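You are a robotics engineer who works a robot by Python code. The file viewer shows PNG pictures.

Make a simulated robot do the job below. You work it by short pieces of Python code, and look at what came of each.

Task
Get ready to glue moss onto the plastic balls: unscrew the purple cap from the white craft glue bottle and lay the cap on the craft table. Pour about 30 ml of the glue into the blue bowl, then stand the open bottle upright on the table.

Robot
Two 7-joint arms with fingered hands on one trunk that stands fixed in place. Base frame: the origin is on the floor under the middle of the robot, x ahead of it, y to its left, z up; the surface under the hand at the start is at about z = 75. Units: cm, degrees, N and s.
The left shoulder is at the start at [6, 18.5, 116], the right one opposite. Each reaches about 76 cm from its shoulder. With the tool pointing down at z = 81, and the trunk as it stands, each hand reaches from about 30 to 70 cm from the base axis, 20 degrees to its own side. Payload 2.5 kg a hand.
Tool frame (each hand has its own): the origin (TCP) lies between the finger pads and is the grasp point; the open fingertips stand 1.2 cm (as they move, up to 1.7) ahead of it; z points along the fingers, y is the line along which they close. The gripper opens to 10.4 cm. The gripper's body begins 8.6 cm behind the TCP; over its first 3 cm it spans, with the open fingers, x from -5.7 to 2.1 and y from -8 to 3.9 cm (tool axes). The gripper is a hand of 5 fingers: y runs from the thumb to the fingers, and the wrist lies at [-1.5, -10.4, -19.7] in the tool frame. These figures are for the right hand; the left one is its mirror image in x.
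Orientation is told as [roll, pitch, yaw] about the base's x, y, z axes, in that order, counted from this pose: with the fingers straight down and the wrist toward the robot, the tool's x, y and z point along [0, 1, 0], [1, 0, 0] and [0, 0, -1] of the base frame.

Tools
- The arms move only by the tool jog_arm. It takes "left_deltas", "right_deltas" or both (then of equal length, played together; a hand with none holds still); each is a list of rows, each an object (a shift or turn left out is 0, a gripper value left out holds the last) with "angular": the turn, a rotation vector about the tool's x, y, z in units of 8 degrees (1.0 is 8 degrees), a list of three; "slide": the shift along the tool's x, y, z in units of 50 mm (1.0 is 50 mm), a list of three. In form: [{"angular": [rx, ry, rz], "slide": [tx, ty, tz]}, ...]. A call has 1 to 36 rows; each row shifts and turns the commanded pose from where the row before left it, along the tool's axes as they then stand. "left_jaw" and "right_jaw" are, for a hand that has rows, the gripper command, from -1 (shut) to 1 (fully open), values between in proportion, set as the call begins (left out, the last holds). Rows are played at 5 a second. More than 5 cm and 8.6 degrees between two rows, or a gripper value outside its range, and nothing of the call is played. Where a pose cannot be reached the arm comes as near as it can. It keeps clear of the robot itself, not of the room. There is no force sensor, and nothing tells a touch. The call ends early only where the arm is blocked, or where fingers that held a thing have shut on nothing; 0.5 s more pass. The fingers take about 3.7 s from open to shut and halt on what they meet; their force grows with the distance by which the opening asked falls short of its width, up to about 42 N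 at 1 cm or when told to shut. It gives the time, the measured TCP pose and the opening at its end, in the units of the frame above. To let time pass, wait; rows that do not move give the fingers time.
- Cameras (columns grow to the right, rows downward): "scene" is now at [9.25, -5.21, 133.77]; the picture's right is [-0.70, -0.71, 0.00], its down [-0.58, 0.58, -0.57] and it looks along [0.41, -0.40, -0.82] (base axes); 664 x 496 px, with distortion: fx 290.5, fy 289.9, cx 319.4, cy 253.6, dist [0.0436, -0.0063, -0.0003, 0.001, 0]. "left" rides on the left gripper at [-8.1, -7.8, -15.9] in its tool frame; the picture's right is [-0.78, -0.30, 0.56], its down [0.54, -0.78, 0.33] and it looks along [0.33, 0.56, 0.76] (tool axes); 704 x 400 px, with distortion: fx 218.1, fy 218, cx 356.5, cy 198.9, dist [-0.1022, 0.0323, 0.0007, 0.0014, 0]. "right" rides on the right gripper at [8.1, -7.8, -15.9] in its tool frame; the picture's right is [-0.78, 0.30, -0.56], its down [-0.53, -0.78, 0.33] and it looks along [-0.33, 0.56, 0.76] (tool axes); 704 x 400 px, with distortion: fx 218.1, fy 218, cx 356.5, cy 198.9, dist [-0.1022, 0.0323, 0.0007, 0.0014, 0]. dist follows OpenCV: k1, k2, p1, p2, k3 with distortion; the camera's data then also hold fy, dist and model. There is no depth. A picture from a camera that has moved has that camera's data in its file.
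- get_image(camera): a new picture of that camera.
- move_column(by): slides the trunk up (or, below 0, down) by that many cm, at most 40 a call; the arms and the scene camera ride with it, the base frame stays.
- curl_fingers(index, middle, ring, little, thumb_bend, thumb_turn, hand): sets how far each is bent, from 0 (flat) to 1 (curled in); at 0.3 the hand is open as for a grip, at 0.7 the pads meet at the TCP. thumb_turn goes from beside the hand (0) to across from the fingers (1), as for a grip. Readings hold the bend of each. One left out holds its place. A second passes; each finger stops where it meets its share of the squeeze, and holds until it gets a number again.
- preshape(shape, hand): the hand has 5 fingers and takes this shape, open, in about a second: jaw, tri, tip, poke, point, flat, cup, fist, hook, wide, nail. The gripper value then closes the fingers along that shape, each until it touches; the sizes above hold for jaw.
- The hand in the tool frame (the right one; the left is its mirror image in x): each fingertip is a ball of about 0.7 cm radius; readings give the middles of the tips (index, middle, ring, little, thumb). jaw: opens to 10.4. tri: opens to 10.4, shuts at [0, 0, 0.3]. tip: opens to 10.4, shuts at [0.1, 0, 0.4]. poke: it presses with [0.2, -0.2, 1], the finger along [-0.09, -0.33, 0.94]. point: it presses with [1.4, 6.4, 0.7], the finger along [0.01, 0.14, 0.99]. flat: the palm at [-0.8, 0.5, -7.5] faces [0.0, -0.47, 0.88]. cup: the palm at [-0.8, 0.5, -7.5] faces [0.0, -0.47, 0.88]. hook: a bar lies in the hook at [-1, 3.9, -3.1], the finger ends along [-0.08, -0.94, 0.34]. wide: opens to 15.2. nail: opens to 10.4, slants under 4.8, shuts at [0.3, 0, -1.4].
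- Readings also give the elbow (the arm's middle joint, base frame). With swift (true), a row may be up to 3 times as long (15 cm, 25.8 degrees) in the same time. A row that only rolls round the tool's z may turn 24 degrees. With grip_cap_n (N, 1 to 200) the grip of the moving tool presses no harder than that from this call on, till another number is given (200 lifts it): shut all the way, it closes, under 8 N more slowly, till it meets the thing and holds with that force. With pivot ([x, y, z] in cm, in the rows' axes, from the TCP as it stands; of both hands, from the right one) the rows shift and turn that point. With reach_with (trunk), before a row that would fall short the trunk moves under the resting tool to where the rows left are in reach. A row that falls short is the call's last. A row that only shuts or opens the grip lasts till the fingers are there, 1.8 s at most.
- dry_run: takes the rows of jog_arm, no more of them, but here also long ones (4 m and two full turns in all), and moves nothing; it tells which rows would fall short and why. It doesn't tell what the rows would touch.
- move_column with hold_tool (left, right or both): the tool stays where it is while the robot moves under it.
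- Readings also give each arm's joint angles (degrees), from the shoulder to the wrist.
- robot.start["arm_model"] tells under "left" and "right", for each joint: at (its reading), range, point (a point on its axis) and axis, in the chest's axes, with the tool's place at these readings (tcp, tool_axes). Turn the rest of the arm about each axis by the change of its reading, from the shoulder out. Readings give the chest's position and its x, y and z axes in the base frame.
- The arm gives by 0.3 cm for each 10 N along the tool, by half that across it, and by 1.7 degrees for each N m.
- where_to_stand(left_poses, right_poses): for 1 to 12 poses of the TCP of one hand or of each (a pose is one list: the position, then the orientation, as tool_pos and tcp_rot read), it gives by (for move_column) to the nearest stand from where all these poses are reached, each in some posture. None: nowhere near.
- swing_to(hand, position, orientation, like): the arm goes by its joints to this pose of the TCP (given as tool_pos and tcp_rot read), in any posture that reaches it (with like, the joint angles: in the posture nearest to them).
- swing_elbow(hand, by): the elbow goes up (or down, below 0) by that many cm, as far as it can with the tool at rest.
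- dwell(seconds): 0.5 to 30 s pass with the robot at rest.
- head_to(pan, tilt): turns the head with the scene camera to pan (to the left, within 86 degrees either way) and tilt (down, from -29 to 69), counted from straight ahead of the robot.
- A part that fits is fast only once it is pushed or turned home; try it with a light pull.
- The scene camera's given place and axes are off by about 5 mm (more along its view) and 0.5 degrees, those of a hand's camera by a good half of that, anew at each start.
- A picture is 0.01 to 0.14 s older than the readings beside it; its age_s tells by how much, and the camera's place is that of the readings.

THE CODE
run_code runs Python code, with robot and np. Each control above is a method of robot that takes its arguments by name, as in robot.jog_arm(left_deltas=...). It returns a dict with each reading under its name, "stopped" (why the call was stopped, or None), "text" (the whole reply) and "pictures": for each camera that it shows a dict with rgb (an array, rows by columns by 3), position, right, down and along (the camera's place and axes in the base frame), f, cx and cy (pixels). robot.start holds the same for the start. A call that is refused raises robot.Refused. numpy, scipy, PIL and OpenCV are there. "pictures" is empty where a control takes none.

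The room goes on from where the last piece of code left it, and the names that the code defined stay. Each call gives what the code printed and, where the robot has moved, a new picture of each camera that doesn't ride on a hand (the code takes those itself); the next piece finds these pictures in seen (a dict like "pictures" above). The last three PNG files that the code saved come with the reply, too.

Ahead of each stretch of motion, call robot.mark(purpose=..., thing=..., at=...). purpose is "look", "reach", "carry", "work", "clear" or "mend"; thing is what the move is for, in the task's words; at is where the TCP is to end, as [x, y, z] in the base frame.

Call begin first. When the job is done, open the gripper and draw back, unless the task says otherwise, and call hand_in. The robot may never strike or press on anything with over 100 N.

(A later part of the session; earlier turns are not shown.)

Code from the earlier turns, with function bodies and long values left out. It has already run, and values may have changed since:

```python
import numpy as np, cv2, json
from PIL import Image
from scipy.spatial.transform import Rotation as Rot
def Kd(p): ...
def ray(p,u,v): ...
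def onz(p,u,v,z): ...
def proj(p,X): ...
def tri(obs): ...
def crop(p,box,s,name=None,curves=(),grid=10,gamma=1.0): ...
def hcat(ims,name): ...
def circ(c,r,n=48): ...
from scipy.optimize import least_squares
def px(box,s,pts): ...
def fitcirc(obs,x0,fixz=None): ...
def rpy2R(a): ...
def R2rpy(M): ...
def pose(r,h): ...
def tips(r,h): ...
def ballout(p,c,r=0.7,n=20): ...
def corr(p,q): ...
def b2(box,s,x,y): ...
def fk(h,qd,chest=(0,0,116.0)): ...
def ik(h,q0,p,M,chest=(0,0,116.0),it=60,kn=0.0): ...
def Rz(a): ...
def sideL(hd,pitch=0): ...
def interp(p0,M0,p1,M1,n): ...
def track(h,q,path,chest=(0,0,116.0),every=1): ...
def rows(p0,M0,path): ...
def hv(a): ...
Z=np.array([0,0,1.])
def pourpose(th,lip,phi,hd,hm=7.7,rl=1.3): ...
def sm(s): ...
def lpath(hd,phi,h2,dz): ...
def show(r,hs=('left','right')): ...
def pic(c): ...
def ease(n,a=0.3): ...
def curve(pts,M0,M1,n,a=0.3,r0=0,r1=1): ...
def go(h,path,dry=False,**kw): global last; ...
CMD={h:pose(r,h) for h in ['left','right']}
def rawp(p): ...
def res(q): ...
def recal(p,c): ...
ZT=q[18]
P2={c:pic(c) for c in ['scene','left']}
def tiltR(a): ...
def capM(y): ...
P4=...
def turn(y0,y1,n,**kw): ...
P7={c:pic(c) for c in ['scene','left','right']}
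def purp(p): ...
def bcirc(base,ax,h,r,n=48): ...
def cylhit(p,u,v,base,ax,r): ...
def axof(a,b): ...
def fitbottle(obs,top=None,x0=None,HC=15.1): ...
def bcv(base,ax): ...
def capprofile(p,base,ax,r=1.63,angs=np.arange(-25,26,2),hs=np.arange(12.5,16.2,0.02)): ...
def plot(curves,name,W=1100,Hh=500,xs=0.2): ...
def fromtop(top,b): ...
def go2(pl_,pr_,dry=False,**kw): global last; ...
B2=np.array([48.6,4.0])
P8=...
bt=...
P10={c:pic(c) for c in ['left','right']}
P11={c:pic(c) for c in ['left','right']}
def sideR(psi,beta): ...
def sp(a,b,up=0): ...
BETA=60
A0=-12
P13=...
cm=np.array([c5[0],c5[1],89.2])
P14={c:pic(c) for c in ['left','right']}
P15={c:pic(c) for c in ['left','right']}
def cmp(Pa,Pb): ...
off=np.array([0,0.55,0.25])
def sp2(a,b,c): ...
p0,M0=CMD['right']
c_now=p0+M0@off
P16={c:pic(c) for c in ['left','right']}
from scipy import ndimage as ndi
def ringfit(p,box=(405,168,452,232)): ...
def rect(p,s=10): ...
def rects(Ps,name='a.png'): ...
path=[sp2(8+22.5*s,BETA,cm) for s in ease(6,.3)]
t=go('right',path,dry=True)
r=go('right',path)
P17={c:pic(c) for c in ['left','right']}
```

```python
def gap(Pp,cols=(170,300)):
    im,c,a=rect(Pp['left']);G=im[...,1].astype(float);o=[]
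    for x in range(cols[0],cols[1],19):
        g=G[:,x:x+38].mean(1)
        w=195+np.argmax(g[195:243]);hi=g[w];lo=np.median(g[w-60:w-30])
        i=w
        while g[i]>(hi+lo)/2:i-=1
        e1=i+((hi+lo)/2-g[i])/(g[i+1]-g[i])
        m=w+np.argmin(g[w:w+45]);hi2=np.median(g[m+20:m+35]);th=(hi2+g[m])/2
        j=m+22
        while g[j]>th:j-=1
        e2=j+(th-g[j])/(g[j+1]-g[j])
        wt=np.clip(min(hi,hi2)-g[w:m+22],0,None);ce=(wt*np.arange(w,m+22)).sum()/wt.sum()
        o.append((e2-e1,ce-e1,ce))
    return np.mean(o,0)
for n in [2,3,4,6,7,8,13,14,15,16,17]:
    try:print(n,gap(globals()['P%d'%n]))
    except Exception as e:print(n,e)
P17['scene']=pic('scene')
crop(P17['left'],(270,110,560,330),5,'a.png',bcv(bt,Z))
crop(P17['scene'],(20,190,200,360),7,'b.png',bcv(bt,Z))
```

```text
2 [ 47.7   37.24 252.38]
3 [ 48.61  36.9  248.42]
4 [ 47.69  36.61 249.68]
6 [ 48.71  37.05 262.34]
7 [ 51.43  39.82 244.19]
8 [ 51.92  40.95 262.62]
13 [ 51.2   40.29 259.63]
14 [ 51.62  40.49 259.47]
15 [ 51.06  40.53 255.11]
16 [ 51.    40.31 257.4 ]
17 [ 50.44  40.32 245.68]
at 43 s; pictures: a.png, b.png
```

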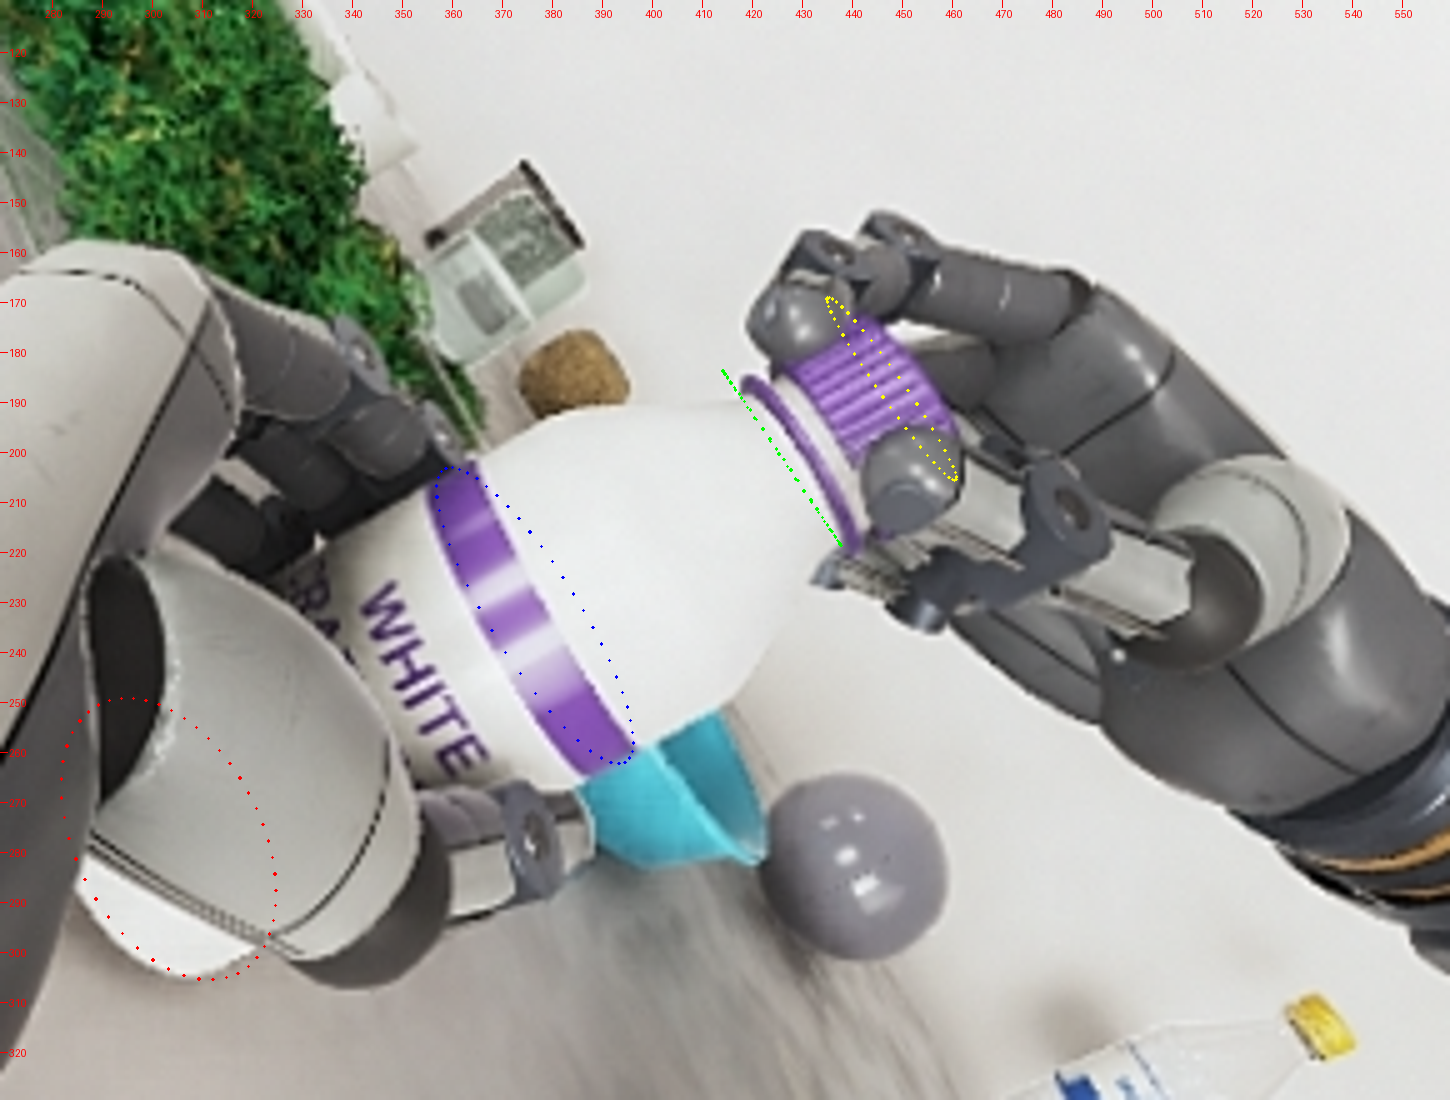

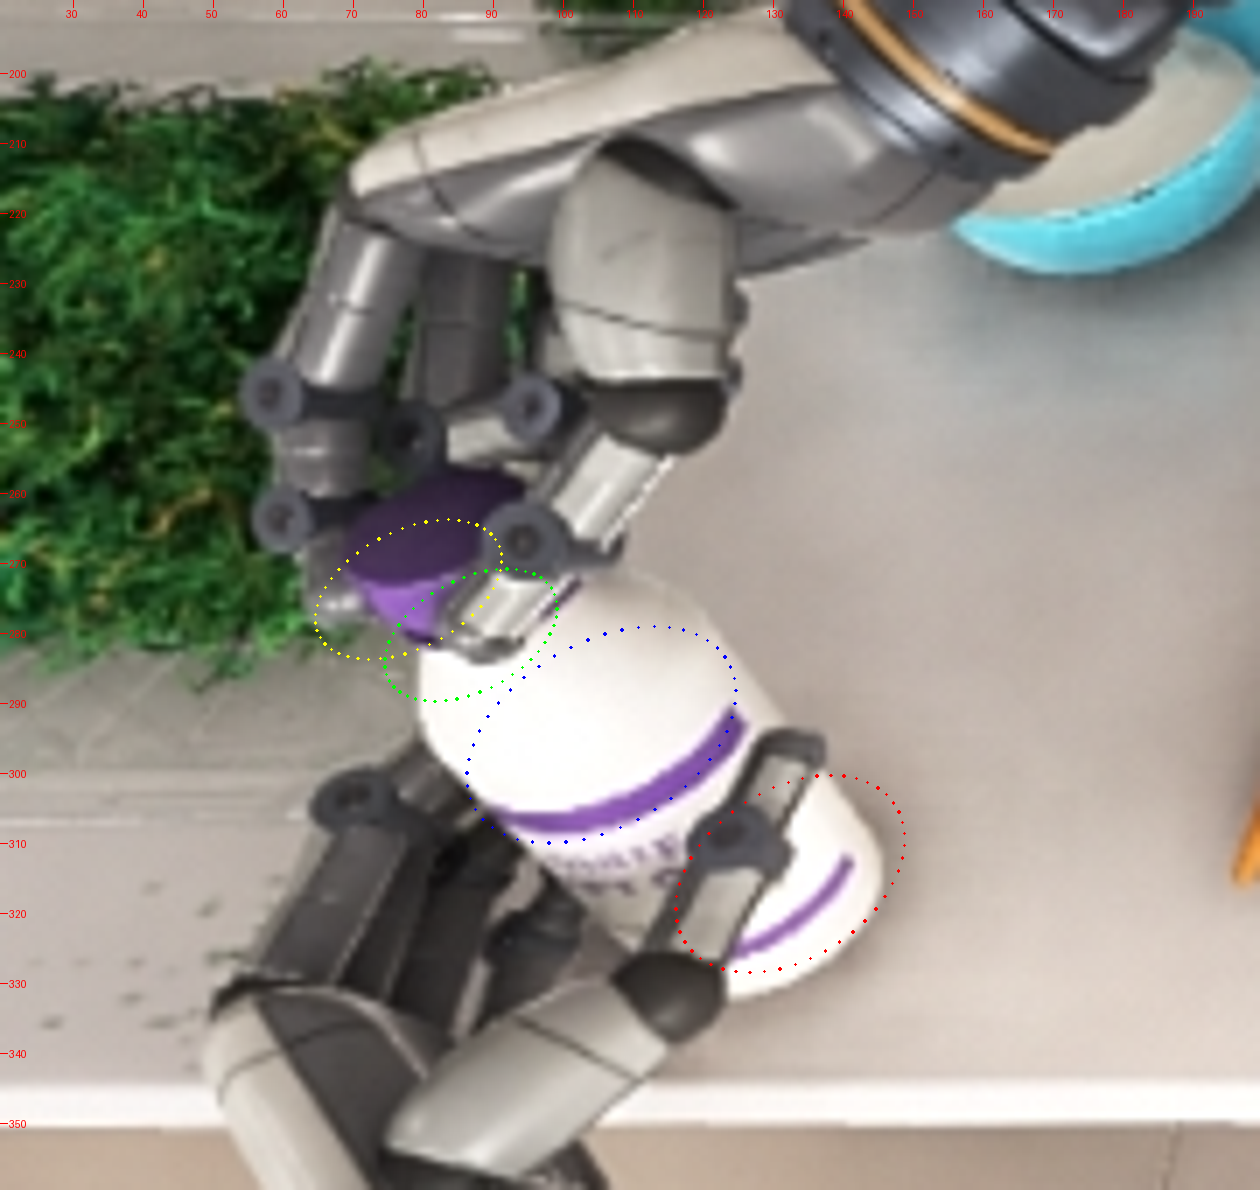

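```python
def pixrays(p,uv):
    K,d=Kd(p)
    x=cv2.undistortPointsIter(np.asarray(uv,float).reshape(-1,1,2),K,d,None,None,(3,60,1e-9))[:,0]
    D=np.outer(x[:,0],p['right'])+np.outer(x[:,1],p['down'])+np.array(p['along'])
    return D/np.linalg.norm(D,axis=1)[:,None]
def bandpts(p):
    x0,y0,x1,y1=335,190,410,285
    up=ndi.zoom(purp(p)[y0:y1,x0:x1],4,order=1,grid_mode=True,mode='nearest')
    m=ndi.binary_opening(up>0.2,np.ones((13,13)));m=ndi.binary_dilation(m,iterations=6)&(up>0.2)
    cs,_=cv2.findContours(m.astype(np.uint8),cv2.RETR_EXTERNAL,cv2.CHAIN_APPROX_NONE)
    pts=np.vstack([c[:,0] for c in cs if cv2.contourArea(c)>900])[::3]
    return (pts+.5)/4-.5+[x0,y0]
def fitL(p,x0=None,RH=13.09):
    e0,e1=ringfit(p);bp=bandpts(p);D=pixrays(p,bp);E=pixrays(p,[e0,e1]);o=np.array(p['position'])
    Mc=np.stack([p['right'],p['down'],p['along']],1)
    a0=Mc@np.array([0.78,-0.54,-0.33]);a0/=np.linalg.norm(a0);u=np.cross(a0,Mc[:,2]);u/=np.linalg.norm(u);v=np.cross(a0,u)
    def un(q): a=a0+q[3]*u+q[4]*v;a/=np.linalg.norm(a);return q[:3]-a*RH,a
    def res(q):
        base,ax=un(q);oo=o-base;op=oo-ax*(oo@ax)
        def geo(D):
            dp=D-np.outer(D@ax,ax);a=(dp*dp).sum(1);t=-(dp@op)/a;rho=np.linalg.norm(op+dp*t[:,None],axis=1);return a,t,rho
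        a,t,rho=geo(D);th=t-np.sqrt(np.clip(2.75**2-rho**2,0,None)/a);h=oo@ax+th*(D@ax)
        rr=np.maximum(np.abs(h-8.27)-0.37,rho-2.75)
        a,t,rho=geo(E);h=oo@ax+t*(E@ax)
        return np.r_[rr/0.02,(rho-1.62)/0.01,(h-RH)/0.01]
    m=E.mean(0);m/=np.linalg.norm(m)
    s=least_squares(res,np.r_[o+m*17.8,0,0],loss='soft_l1');s=least_squares(res,s.x,loss='cauchy',f_scale=2)
    return (*un(s.x),np.median(np.abs(s.fun)))
def unwrap(p,base,ax,r,h0,h1,dh=0.02):
    v=np.array(p['position'])-base;v-=ax*(v@ax);v/=np.linalg.norm(v);w=np.cross(ax,v)
    A=np.radians(np.arange(-75,75,.25));Hh=np.arange(h1,h0,-dh)
    X=base+Hh[:,None,None]*ax+r*(np.cos(A)[None,:,None]*v+np.sin(A)[None,:,None]*w)
    uv=proj(p,X.reshape(-1,3)).reshape(len(Hh),len(A),2).astype(np.float32)
    return cv2.remap(p['rgb'],uv[...,0],uv[...,1],cv2.INTER_CUBIC)
ims=[];ref=None
def twist(p):
    global ref
    b,a,e=fitL(p);cp=unwrap(p,b,a,1.66,13.7,14.9);lb_=unwrap(p,b,a,2.75,6.2,8.0)
    g=cp[...,1].astype(float).mean(0);g-=ndi.uniform_filter1d(g,36);x=np.arange(140,284)
    ph=(-np.angle((g[x]*np.exp(-2j*np.pi*x/36)).sum())/2/np.pi*9)%9
    T=purp({'rgb':lb_}).astype(np.float32)
    if ref is None:ref=T[22:50,110:480]
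    mt=cv2.matchTemplate(T,ref,cv2.TM_CCOEFF_NORMED);iy,ix=np.unravel_index(mt.argmax(),mt.shape)
    return b,a,e,ph,(ix-110)/4,mt.max(),np.vstack([cp,lb_])
for n in [13,2,4,6,7,8,14,15,16,17]:
    b,a,e,ph,la,sc,im=twist(globals()['P%d'%n]['left']);ims.append(im)
    print(n,b,a,'e %.1f rib %.1f label %.1f (%.2f) rel %.1f'%(e,ph,la,sc,(ph-la)%9))
Image.fromarray(np.hstack([np.vstack(ims[:5]),np.vstack(ims[5:])])).save('a.png')
```

```text
13 [45.71  4.75 75.95] [0.01 0.11 0.99] e 0.5 rib 6.0 label 0.0 (1.00) rel 6.0
2 [47.64  9.35 76.12] [-0.08 -0.06  0.99] e 0.9 rib 7.4 label 19.0 (0.72) rel 6.4
4 [47.32  9.37 76.24] [-0.05 -0.05  1.  ] e 0.8 rib 2.5 label 18.2 (0.78) rel 2.2
6 [47.64  9.35 76.22] [-0.15 -0.1   0.98] e 1.1 rib 3.5 label 0.8 (0.42) rel 2.8
7 [47.84  7.6  75.38] [0.08 0.   1.  ] e 2.2 rib 2.3 label 21.0 (0.67) rel 8.3
8 [47.19  6.88 76.49] [-0.11 -0.1   0.99] e 0.7 rib 2.6 label 23.2 (0.81) rel 6.4
14 [46.99  6.64 75.73] [-0.06 -0.05  1.  ] e 0.7 rib 6.6 label 23.0 (0.83) rel 1.6
15 [45.94  4.91 75.88] [0.06 0.05 1.  ] e 0.8 rib 5.8 label 1.5 (0.95) rel 4.3
16 [47.03  6.46 75.92] [-0.02 -0.08  1.  ] e 0.7 rib 5.9 label 23.2 (0.84) rel 0.7
17 [45.86  5.57 75.89] [ 0.09 -0.08  0.99] e 1.2 rib 6.0 label 6.0 (0.94) rel 0.0
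at 43 s; pictures: a.png
```

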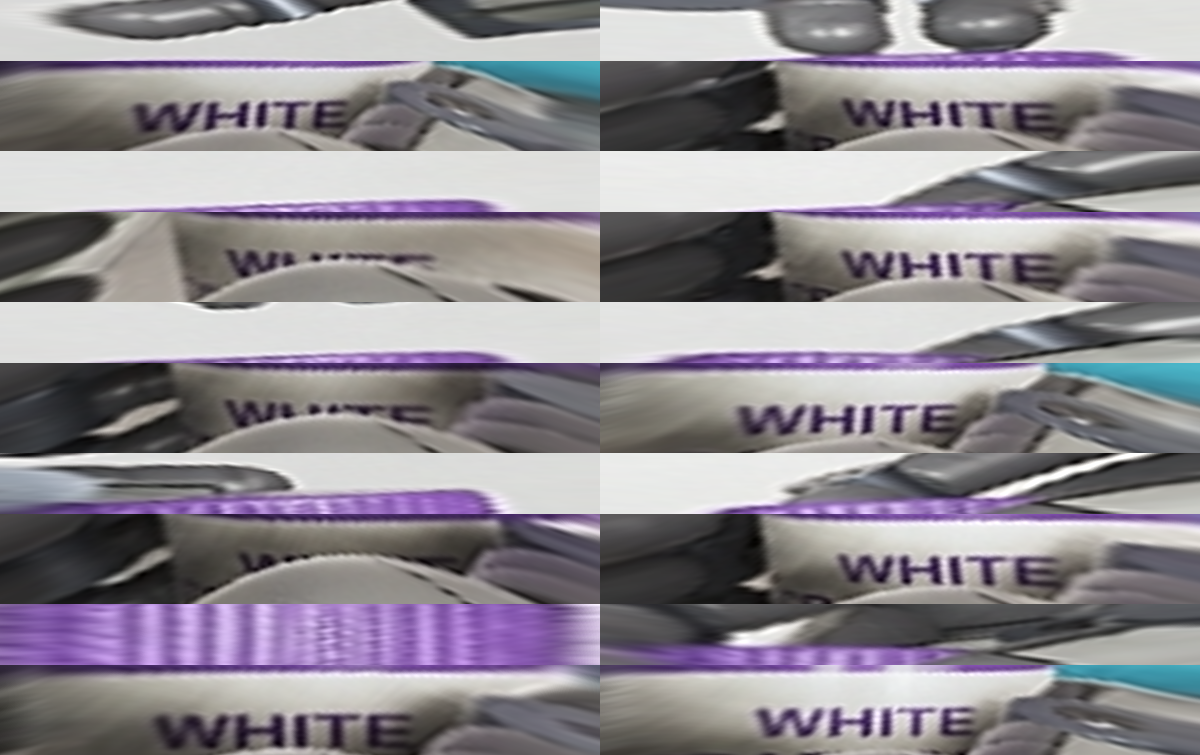

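```python
from scipy.spatial import cKDTree
def fitL(p,RH=13.09):
    e0,e1=ringfit(p);bp=bandpts(p);E=pixrays(p,[e0,e1]);o=np.array(p['position'])
    Mc=np.stack([p['right'],p['down'],p['along']],1)
    a0=Mc@np.array([0.78,-0.54,-0.33]);a0/=np.linalg.norm(a0);u=np.cross(a0,Mc[:,2]);u/=np.linalg.norm(u);v=np.cross(a0,u)
    m=E.mean(0);m/=np.linalg.norm(m);c0=o+m*18.3
    def un(q): a=a0+q[3]/5*u+q[4]/5*v;a/=np.linalg.norm(a);return c0+q[:3]-a*RH,a
    def res(q):
        base,ax=un(q);oo=o-base;op=oo-ax*(oo@ax);dist=np.linalg.norm(op);vv=op/dist;ww=np.cross(ax,vv)
        lim=np.arccos(2.75/dist);A=np.linspace(-lim,lim,150);arc=base+2.75*(np.outer(np.cos(A),vv)+np.outer(np.sin(A),ww))
        hh=np.linspace(7.9,8.64,20)[1:-1]
        X=np.vstack([arc+7.9*ax,arc[-1]+np.outer(hh,ax),arc[::-1]+8.64*ax,arc[0]+np.outer(hh[::-1],ax)])
        uv=proj(p,X);d,i=cKDTree(uv).query(bp);t=np.roll(uv,-1,0)-np.roll(uv,1,0);t/=np.linalg.norm(t,axis=1)[:,None]
        rr=(t[i,0]*(bp-uv[i])[:,1]-t[i,1]*(bp-uv[i])[:,0])/.4
        rr=np.sign(rr)*np.sqrt(2*np.log1p(rr**2/2))
        l=np.arccos(1.62/dist);Ee=proj(p,[base+RH*ax+1.62*(np.cos(l)*vv+s*np.sin(l)*ww) for s in (-1,1)])
        if Ee[0,1]>Ee[1,1]:Ee=Ee[::-1]
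        return np.r_[rr,(Ee.mean(0)-(e0+e1)/2)/.05,(Ee[1]-Ee[0]-(e1-e0))/.5]
    s=least_squares(res,np.zeros(5)+1e-3)
    return (*un(s.x),np.median(np.abs(s.fun)))
ims=[];ref=None
for n in [13,2,4,6,7,8,14,15,16,17]:
    b,a,e,ph,la,sc,im=twist(globals()['P%d'%n]['left']);ims.append(im)
    print(n,b,a,'e %.1f rib %.1f label %.1f (%.2f) rel %.1f'%(e,ph,la,sc,(ph-la)%9))
Image.fromarray(np.hstack([np.vstack(ims[:5]),np.vstack(ims[5:])])).save('a.png')
```

```text
13 [47.39  4.54 74.84] [ 0.07 -0.01  1.  ] e 1.5 rib 6.3 label 0.0 (1.00) rel 6.3
2 [48.22  7.89 74.83] [ 0.04 -0.08  1.  ] e 1.1 rib 6.7 label 2.2 (0.60) rel 4.4
4 [48.04  7.7  74.94] [ 0.06 -0.05  1.  ] e 1.2 rib 6.0 label -1.0 (0.79) rel 7.0
6 [48.86  6.59 74.8 ] [ 0.01 -0.08  1.  ] e 2.8 rib 6.0 label -1.0 (0.60) rel 7.0
7 [47.99  7.47 75.37] [0.07 0.01 1.  ] e 1.2 rib 4.0 label 3.8 (0.79) rel 0.2
8 [47.65  4.75 75.46] [ 0.01 -0.06  1.  ] e 1.4 rib 6.1 label -1.5 (0.91) rel 7.6
14 [47.37  4.6  74.81] [ 0.07 -0.02  1.  ] e 1.4 rib 6.3 label -0.5 (0.92) rel 6.8
15 [47.78  5.28 75.05] [ 0.08 -0.08  0.99] e 1.3 rib 2.7 label 9.0 (0.75) rel 2.7
16 [47.44  4.64 75.14] [ 0.07 -0.04  1.  ] e 1.4 rib 8.2 label 0.2 (0.88) rel 8.0
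17 [47.84  5.49 75.3 ] [ 0.08 -0.15  0.99] e 1.7 rib 7.4 label 10.8 (0.64) rel 5.7
at 43 s; pictures: a.png
```

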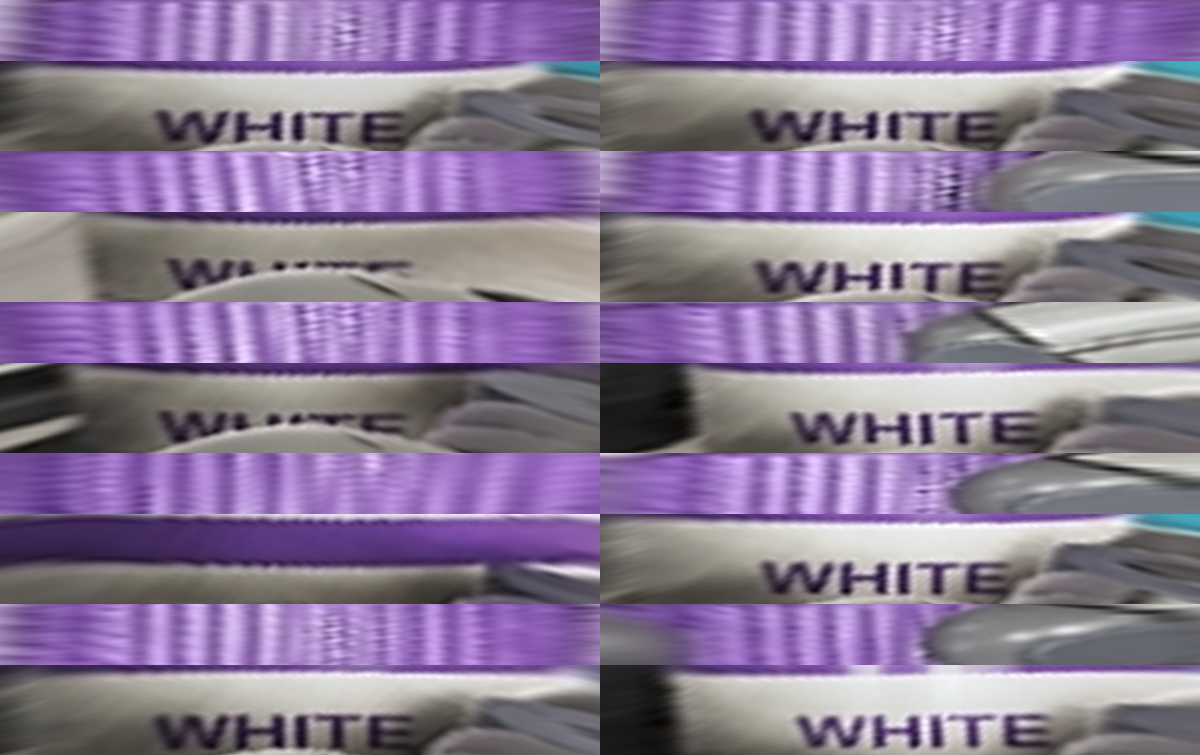

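```python
c6,e=tri([(P17['scene'],*b2((20,190),7,440,527)),(P17['right'],367,228.8)]);print(c6,e)
sb=((20,190),7);lb=((270,110),5)
e0,e1=ringfit(P17['left'])
obs=[(P17['scene'],2.2,2.76,px(*sb,[(848,860),(820,900),(780,932),(740,950)]),1.5),
 (P17['scene'],0.5,2.75,px(*sb,[(884,868),(868,915),(820,965),(750,997)]),1.5),
 (P17['scene'],8.27,2.76,px(*sb,[(737,718),(690,772),(620,812),(550,824),(510,820)]),1.5),
 (P17['left'],8.64,2.76,px(*lb,[(485,478),(520,560),(570,640),(620,715)]),1),
 (P17['left'],7.9,2.76,px(*lb,[(432,505),(460,590),(510,675),(565,750)]),1),
 (P17['left'],13.09,1.58,px(*lb,[(752,382),(790,415),(825,470),(852,535)]),.7),
 (P17['left'],0.5,2.75,px(*lb,[(85,880),(130,948),(200,979),(250,960)]),1)]
base,axb,e=fitbottle(obs,c6,[*B2,ZT+.5,0.1,-0.1]);print(base,axb,np.degrees(np.arccos(axb[2])),e)
p,M=pose(r,'right');print('cap mid in right',M.T@(base+14.3*axb-p),M.T@axb)
p,M=pose(r,'left');print('in left',M.T@(base+7*axb-p),M.T@axb)
def about(h,c,ax,angs):
    p0,M0=CMD[h];o=[]
    for a in angs:
        T=Rot.from_rotvec(ax*np.radians(a)).as_matrix();o.append((c+T@(p0-c),T@M0))
    return o
for aR in [8,16,24,32]:
    print(aR,go('right',about('right',base+14.3*axb,axb,np.arange(8,aR+1,8)),dry=True).split('\n')[0])
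print(go('left',about('left',base,axb,[-8,-16,-24,-32]),dry=True))
crop(P17['scene'],(20,190,200,360),7,'a.png',bcv(base,axb));crop(P17['left'],(270,110,560,330),5,'b.png',bcv(base,axb))
```

```text
[49.51  2.91 89.97] [0.13199649550076176, 0.13199649550076067]
[47.83  4.76 75.21] [ 0.11 -0.12  0.99] 9.373590565692474 1.143788634760722
cap mid in right [-0.54  0.55 -0.94] [ 0.78  0.04 -0.63]
in left [-0.25 -0.39 -0.71] [-0.97  0.09  0.23]
max step 0.16233194400824189 8.000000000000002
8 every row is in reach
max step 0.16233194400824189 8.000000000000002
16 every row is in reach
max step 0.16233194400824189 8.000000000000002
24 every row is in reach
max step 0.16233194400824189 8.000000000000002
32 every row is in reach
max step 0.09031057288360775 8.000000000000004
every row is in reach
left fingertips at the last pose, as now bent (base frame): [[51.7, 2.9, 82.4], [51.4, 2.7, 80.8], [51.3, 2.9, 79.0], [51.4, 4.0, 77.2], [45.9, 3.2, 81.9]]
at 43 s; pictures: scene, a.png, b.png
```

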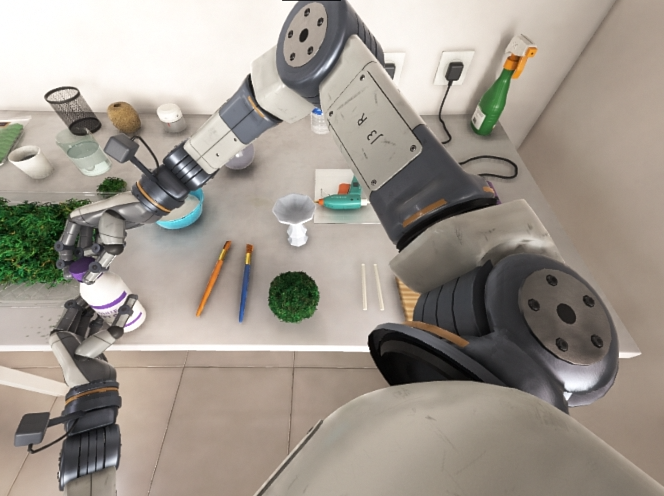

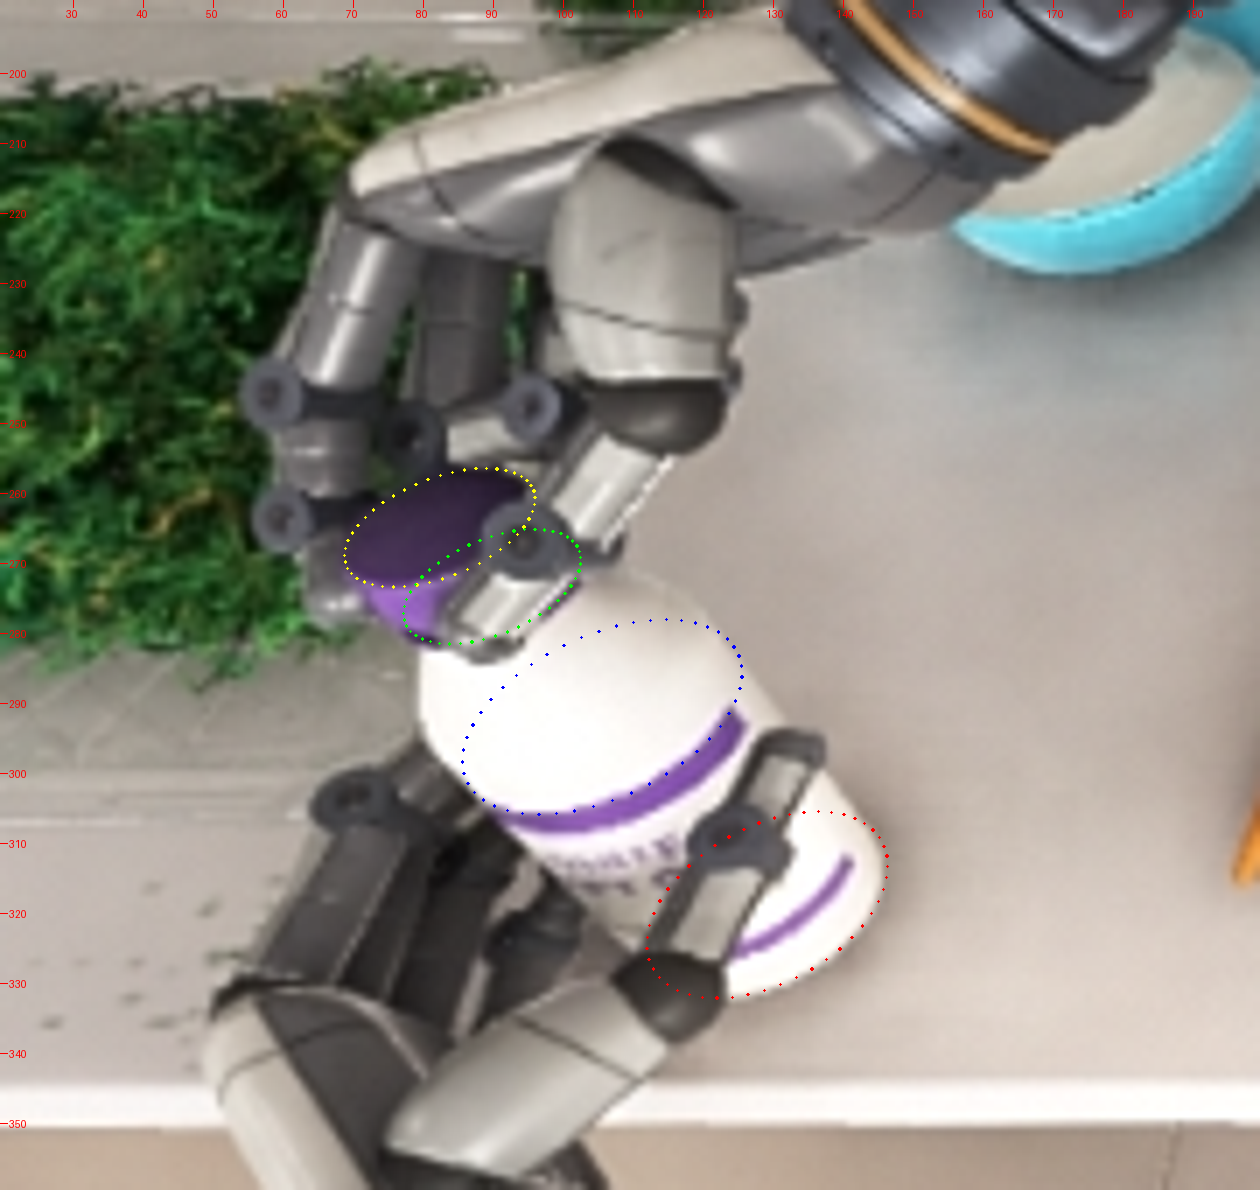

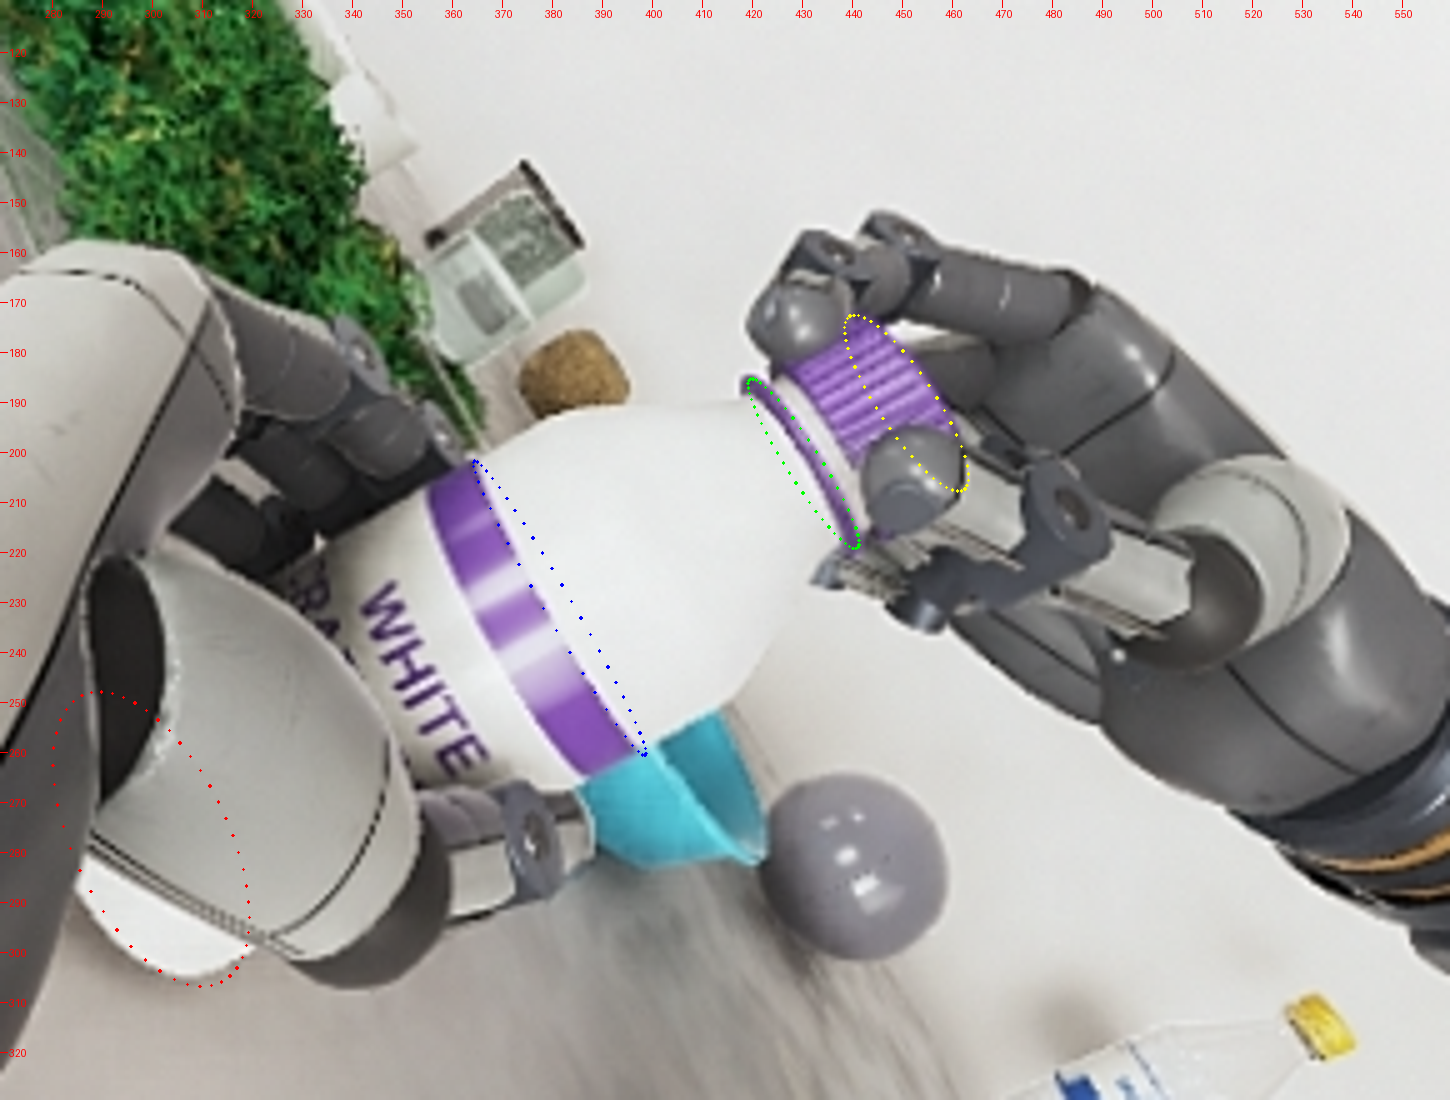

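```python
path=about('right',base+14.3*axb,axb,np.linspace(0,31.5,5)[1:])
robot.mark(purpose='work',thing='purple cap',at=path[-1][0].round(1).tolist())
r=go('right',path);show(r)
P18={c:pic(c) for c in ['scene','left','right']};cmp(P17,P18);rects([P15,P16,P17,P18],'c.png');print(gap(P17),gap(P18),gap(P18,(240,340)))
```

```text
err [0.27 0.02 0.47] [ 0.07  0.05 -2.91]
t 44.4 stopped None chest [0.07, 0.02, 107.97]
left [49.19, 3.78, 81.82] [-94.2, -2.5, 28.9] w 3.36 
  q [-3.5, 13.5, -18.9, 95.2, -20.8, 8.6, 122.9] elbow [6.33, 24.04, 81.34] 
  tips [[-0.43, 2.92, 0.4], [1.21, 2.68, 0.44], [2.66, 2.15, -0.08], [4.39, 2.31, -1.33], [-0.04, -2.93, 0.38]] [0.53, 0.55, 0.59, 0.6, 0.58, 1.0]
right [48.51, 3.07, 89.74] [59.8, -5.1, 58.7] w 0.67 
  q [84.0, 1.1, -144.3, 14.1, -149.3, -91.8, -42.6] elbow [32.77, -17.92, 103.39] 
  tips [[0.4, -0.42, -0.2], [-0.86, -0.22, -5.83], [-2.54, -0.44, -6.67], [-3.59, -0.44, -7.12], [-0.45, -0.61, -0.05]] [0.74, 1.0, 1.0, 1.0, 0.66, 1.0]
["right joints allow a turn about the tool's z of: [30.0, 0.0]"]
[48.9   4.2  88.08] 144.4
[48.36  4.07 88.2 ] 144.3
[48.83  3.51 88.22] 143.7
[47.55  4.62 88.4 ] 144.6
code32:14: RuntimeWarning: invalid value encountered in scalar divide
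  wt=np.clip(min(hi,hi2)-g[w:m+22],0,None);ce=(wt*np.arange(w,m+22)).sum()/wt.sum()
[ 50.44  40.32 245.68] [57.27   nan   nan] [54.98   nan   nan]
at 44 s; pictures: scene, a.png, b.png, c.png
```

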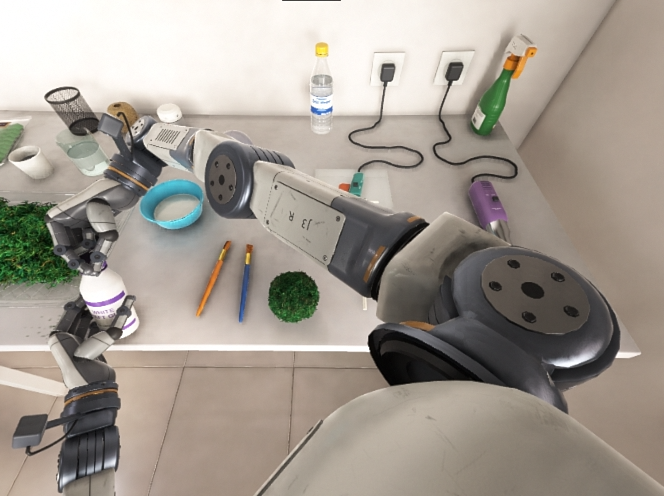

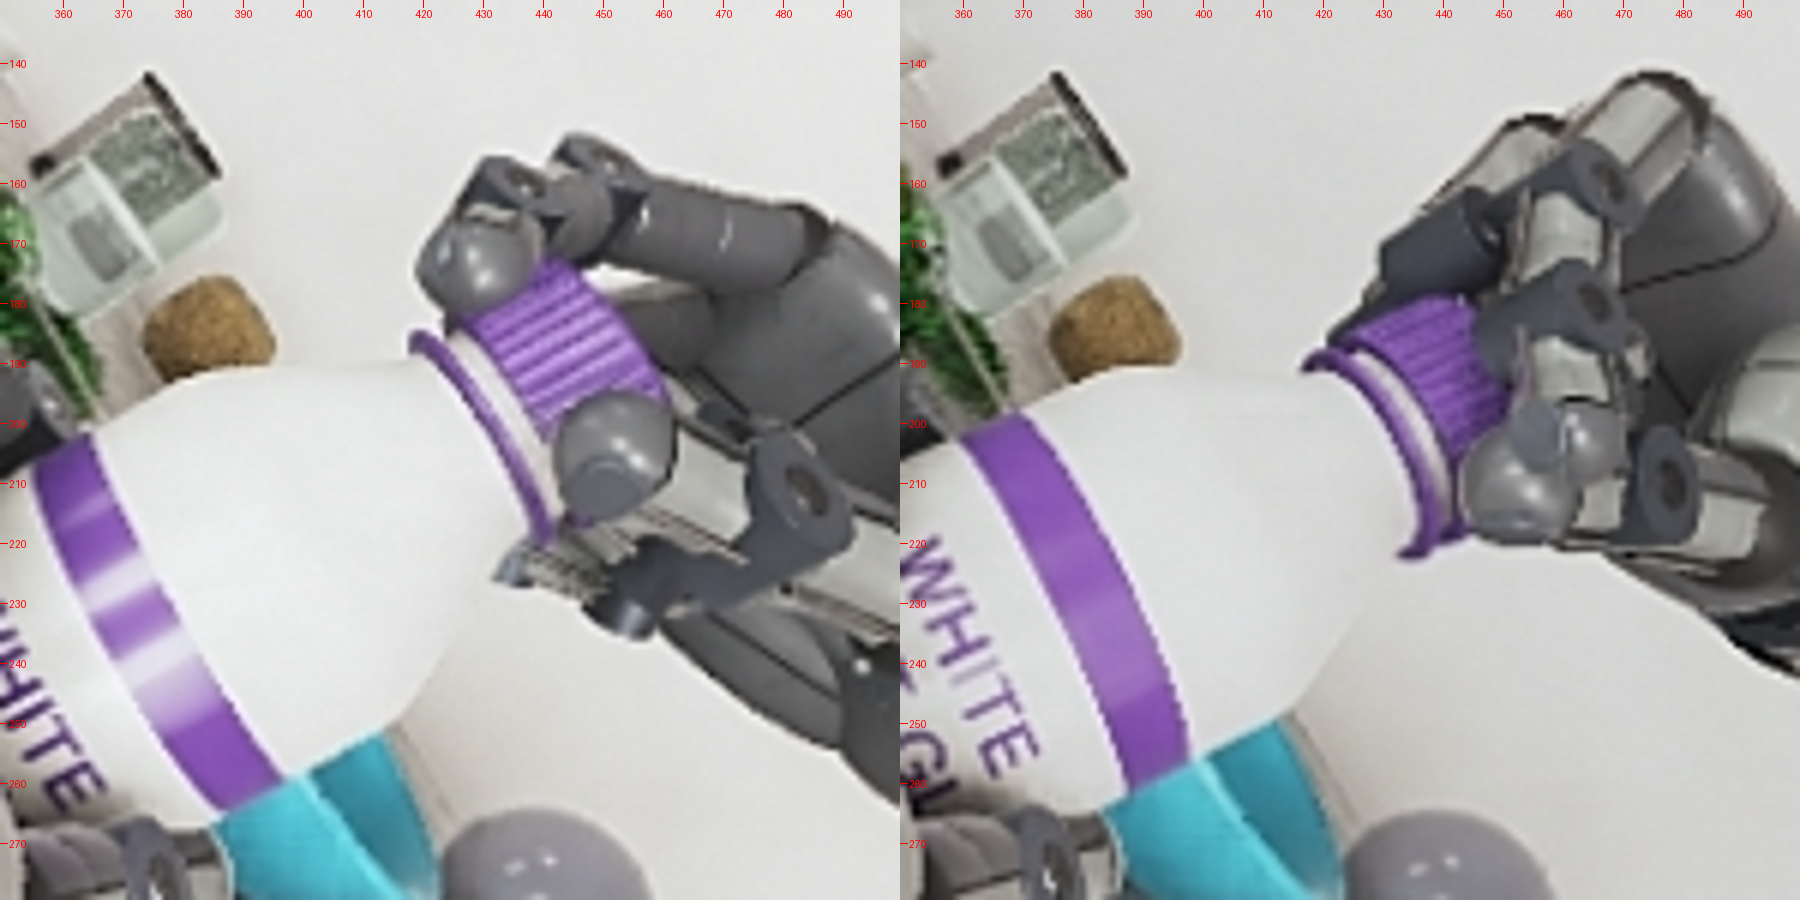

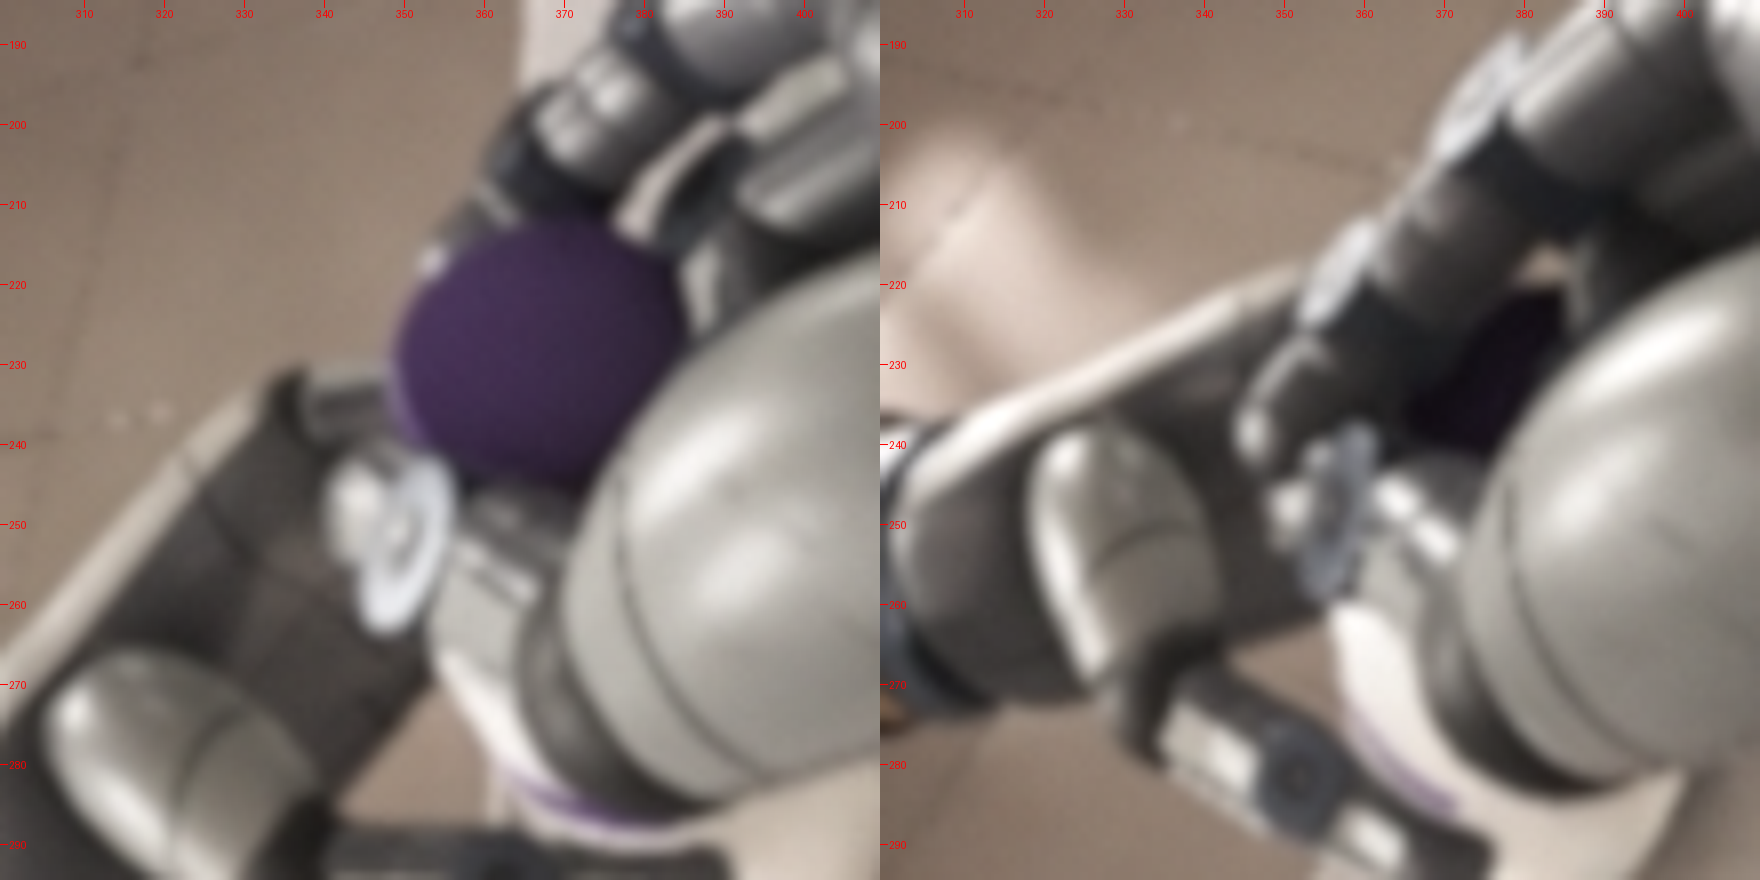

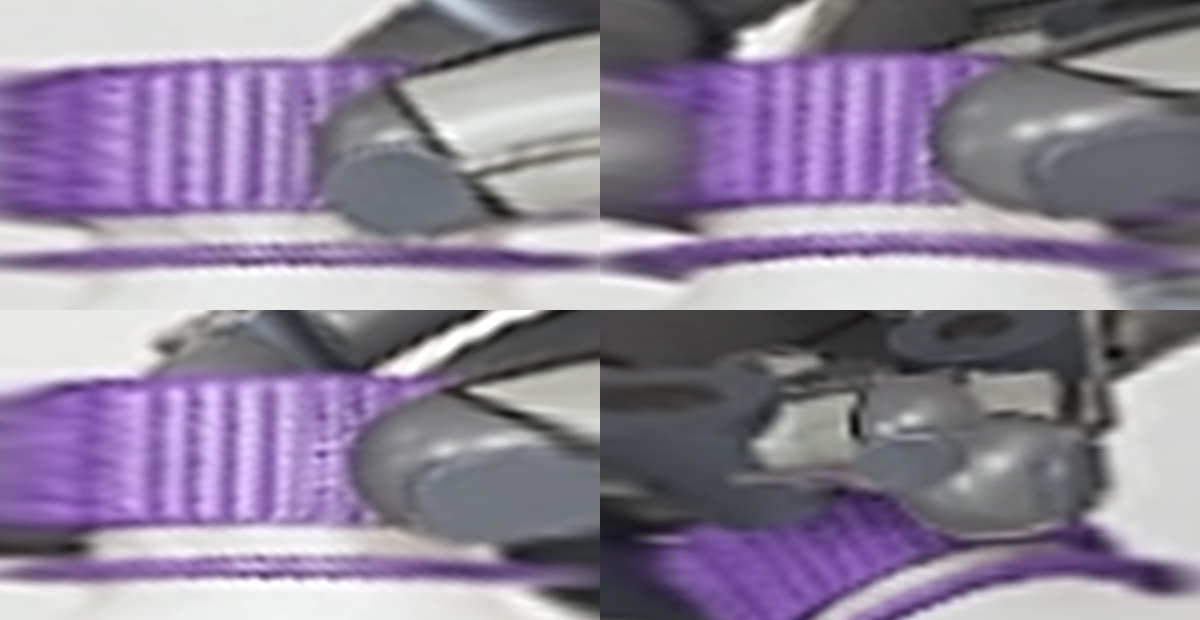

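```python
crop(P18['scene'],(20,190,200,360),7,'a.png',gamma=1.5);crop(P18['left'],(270,110,560,330),5,'b.png');crop(P18['right'],(280,170,480,350),6,'c.png')
```

```text
at 44 s; pictures: a.png, b.png, c.png
```

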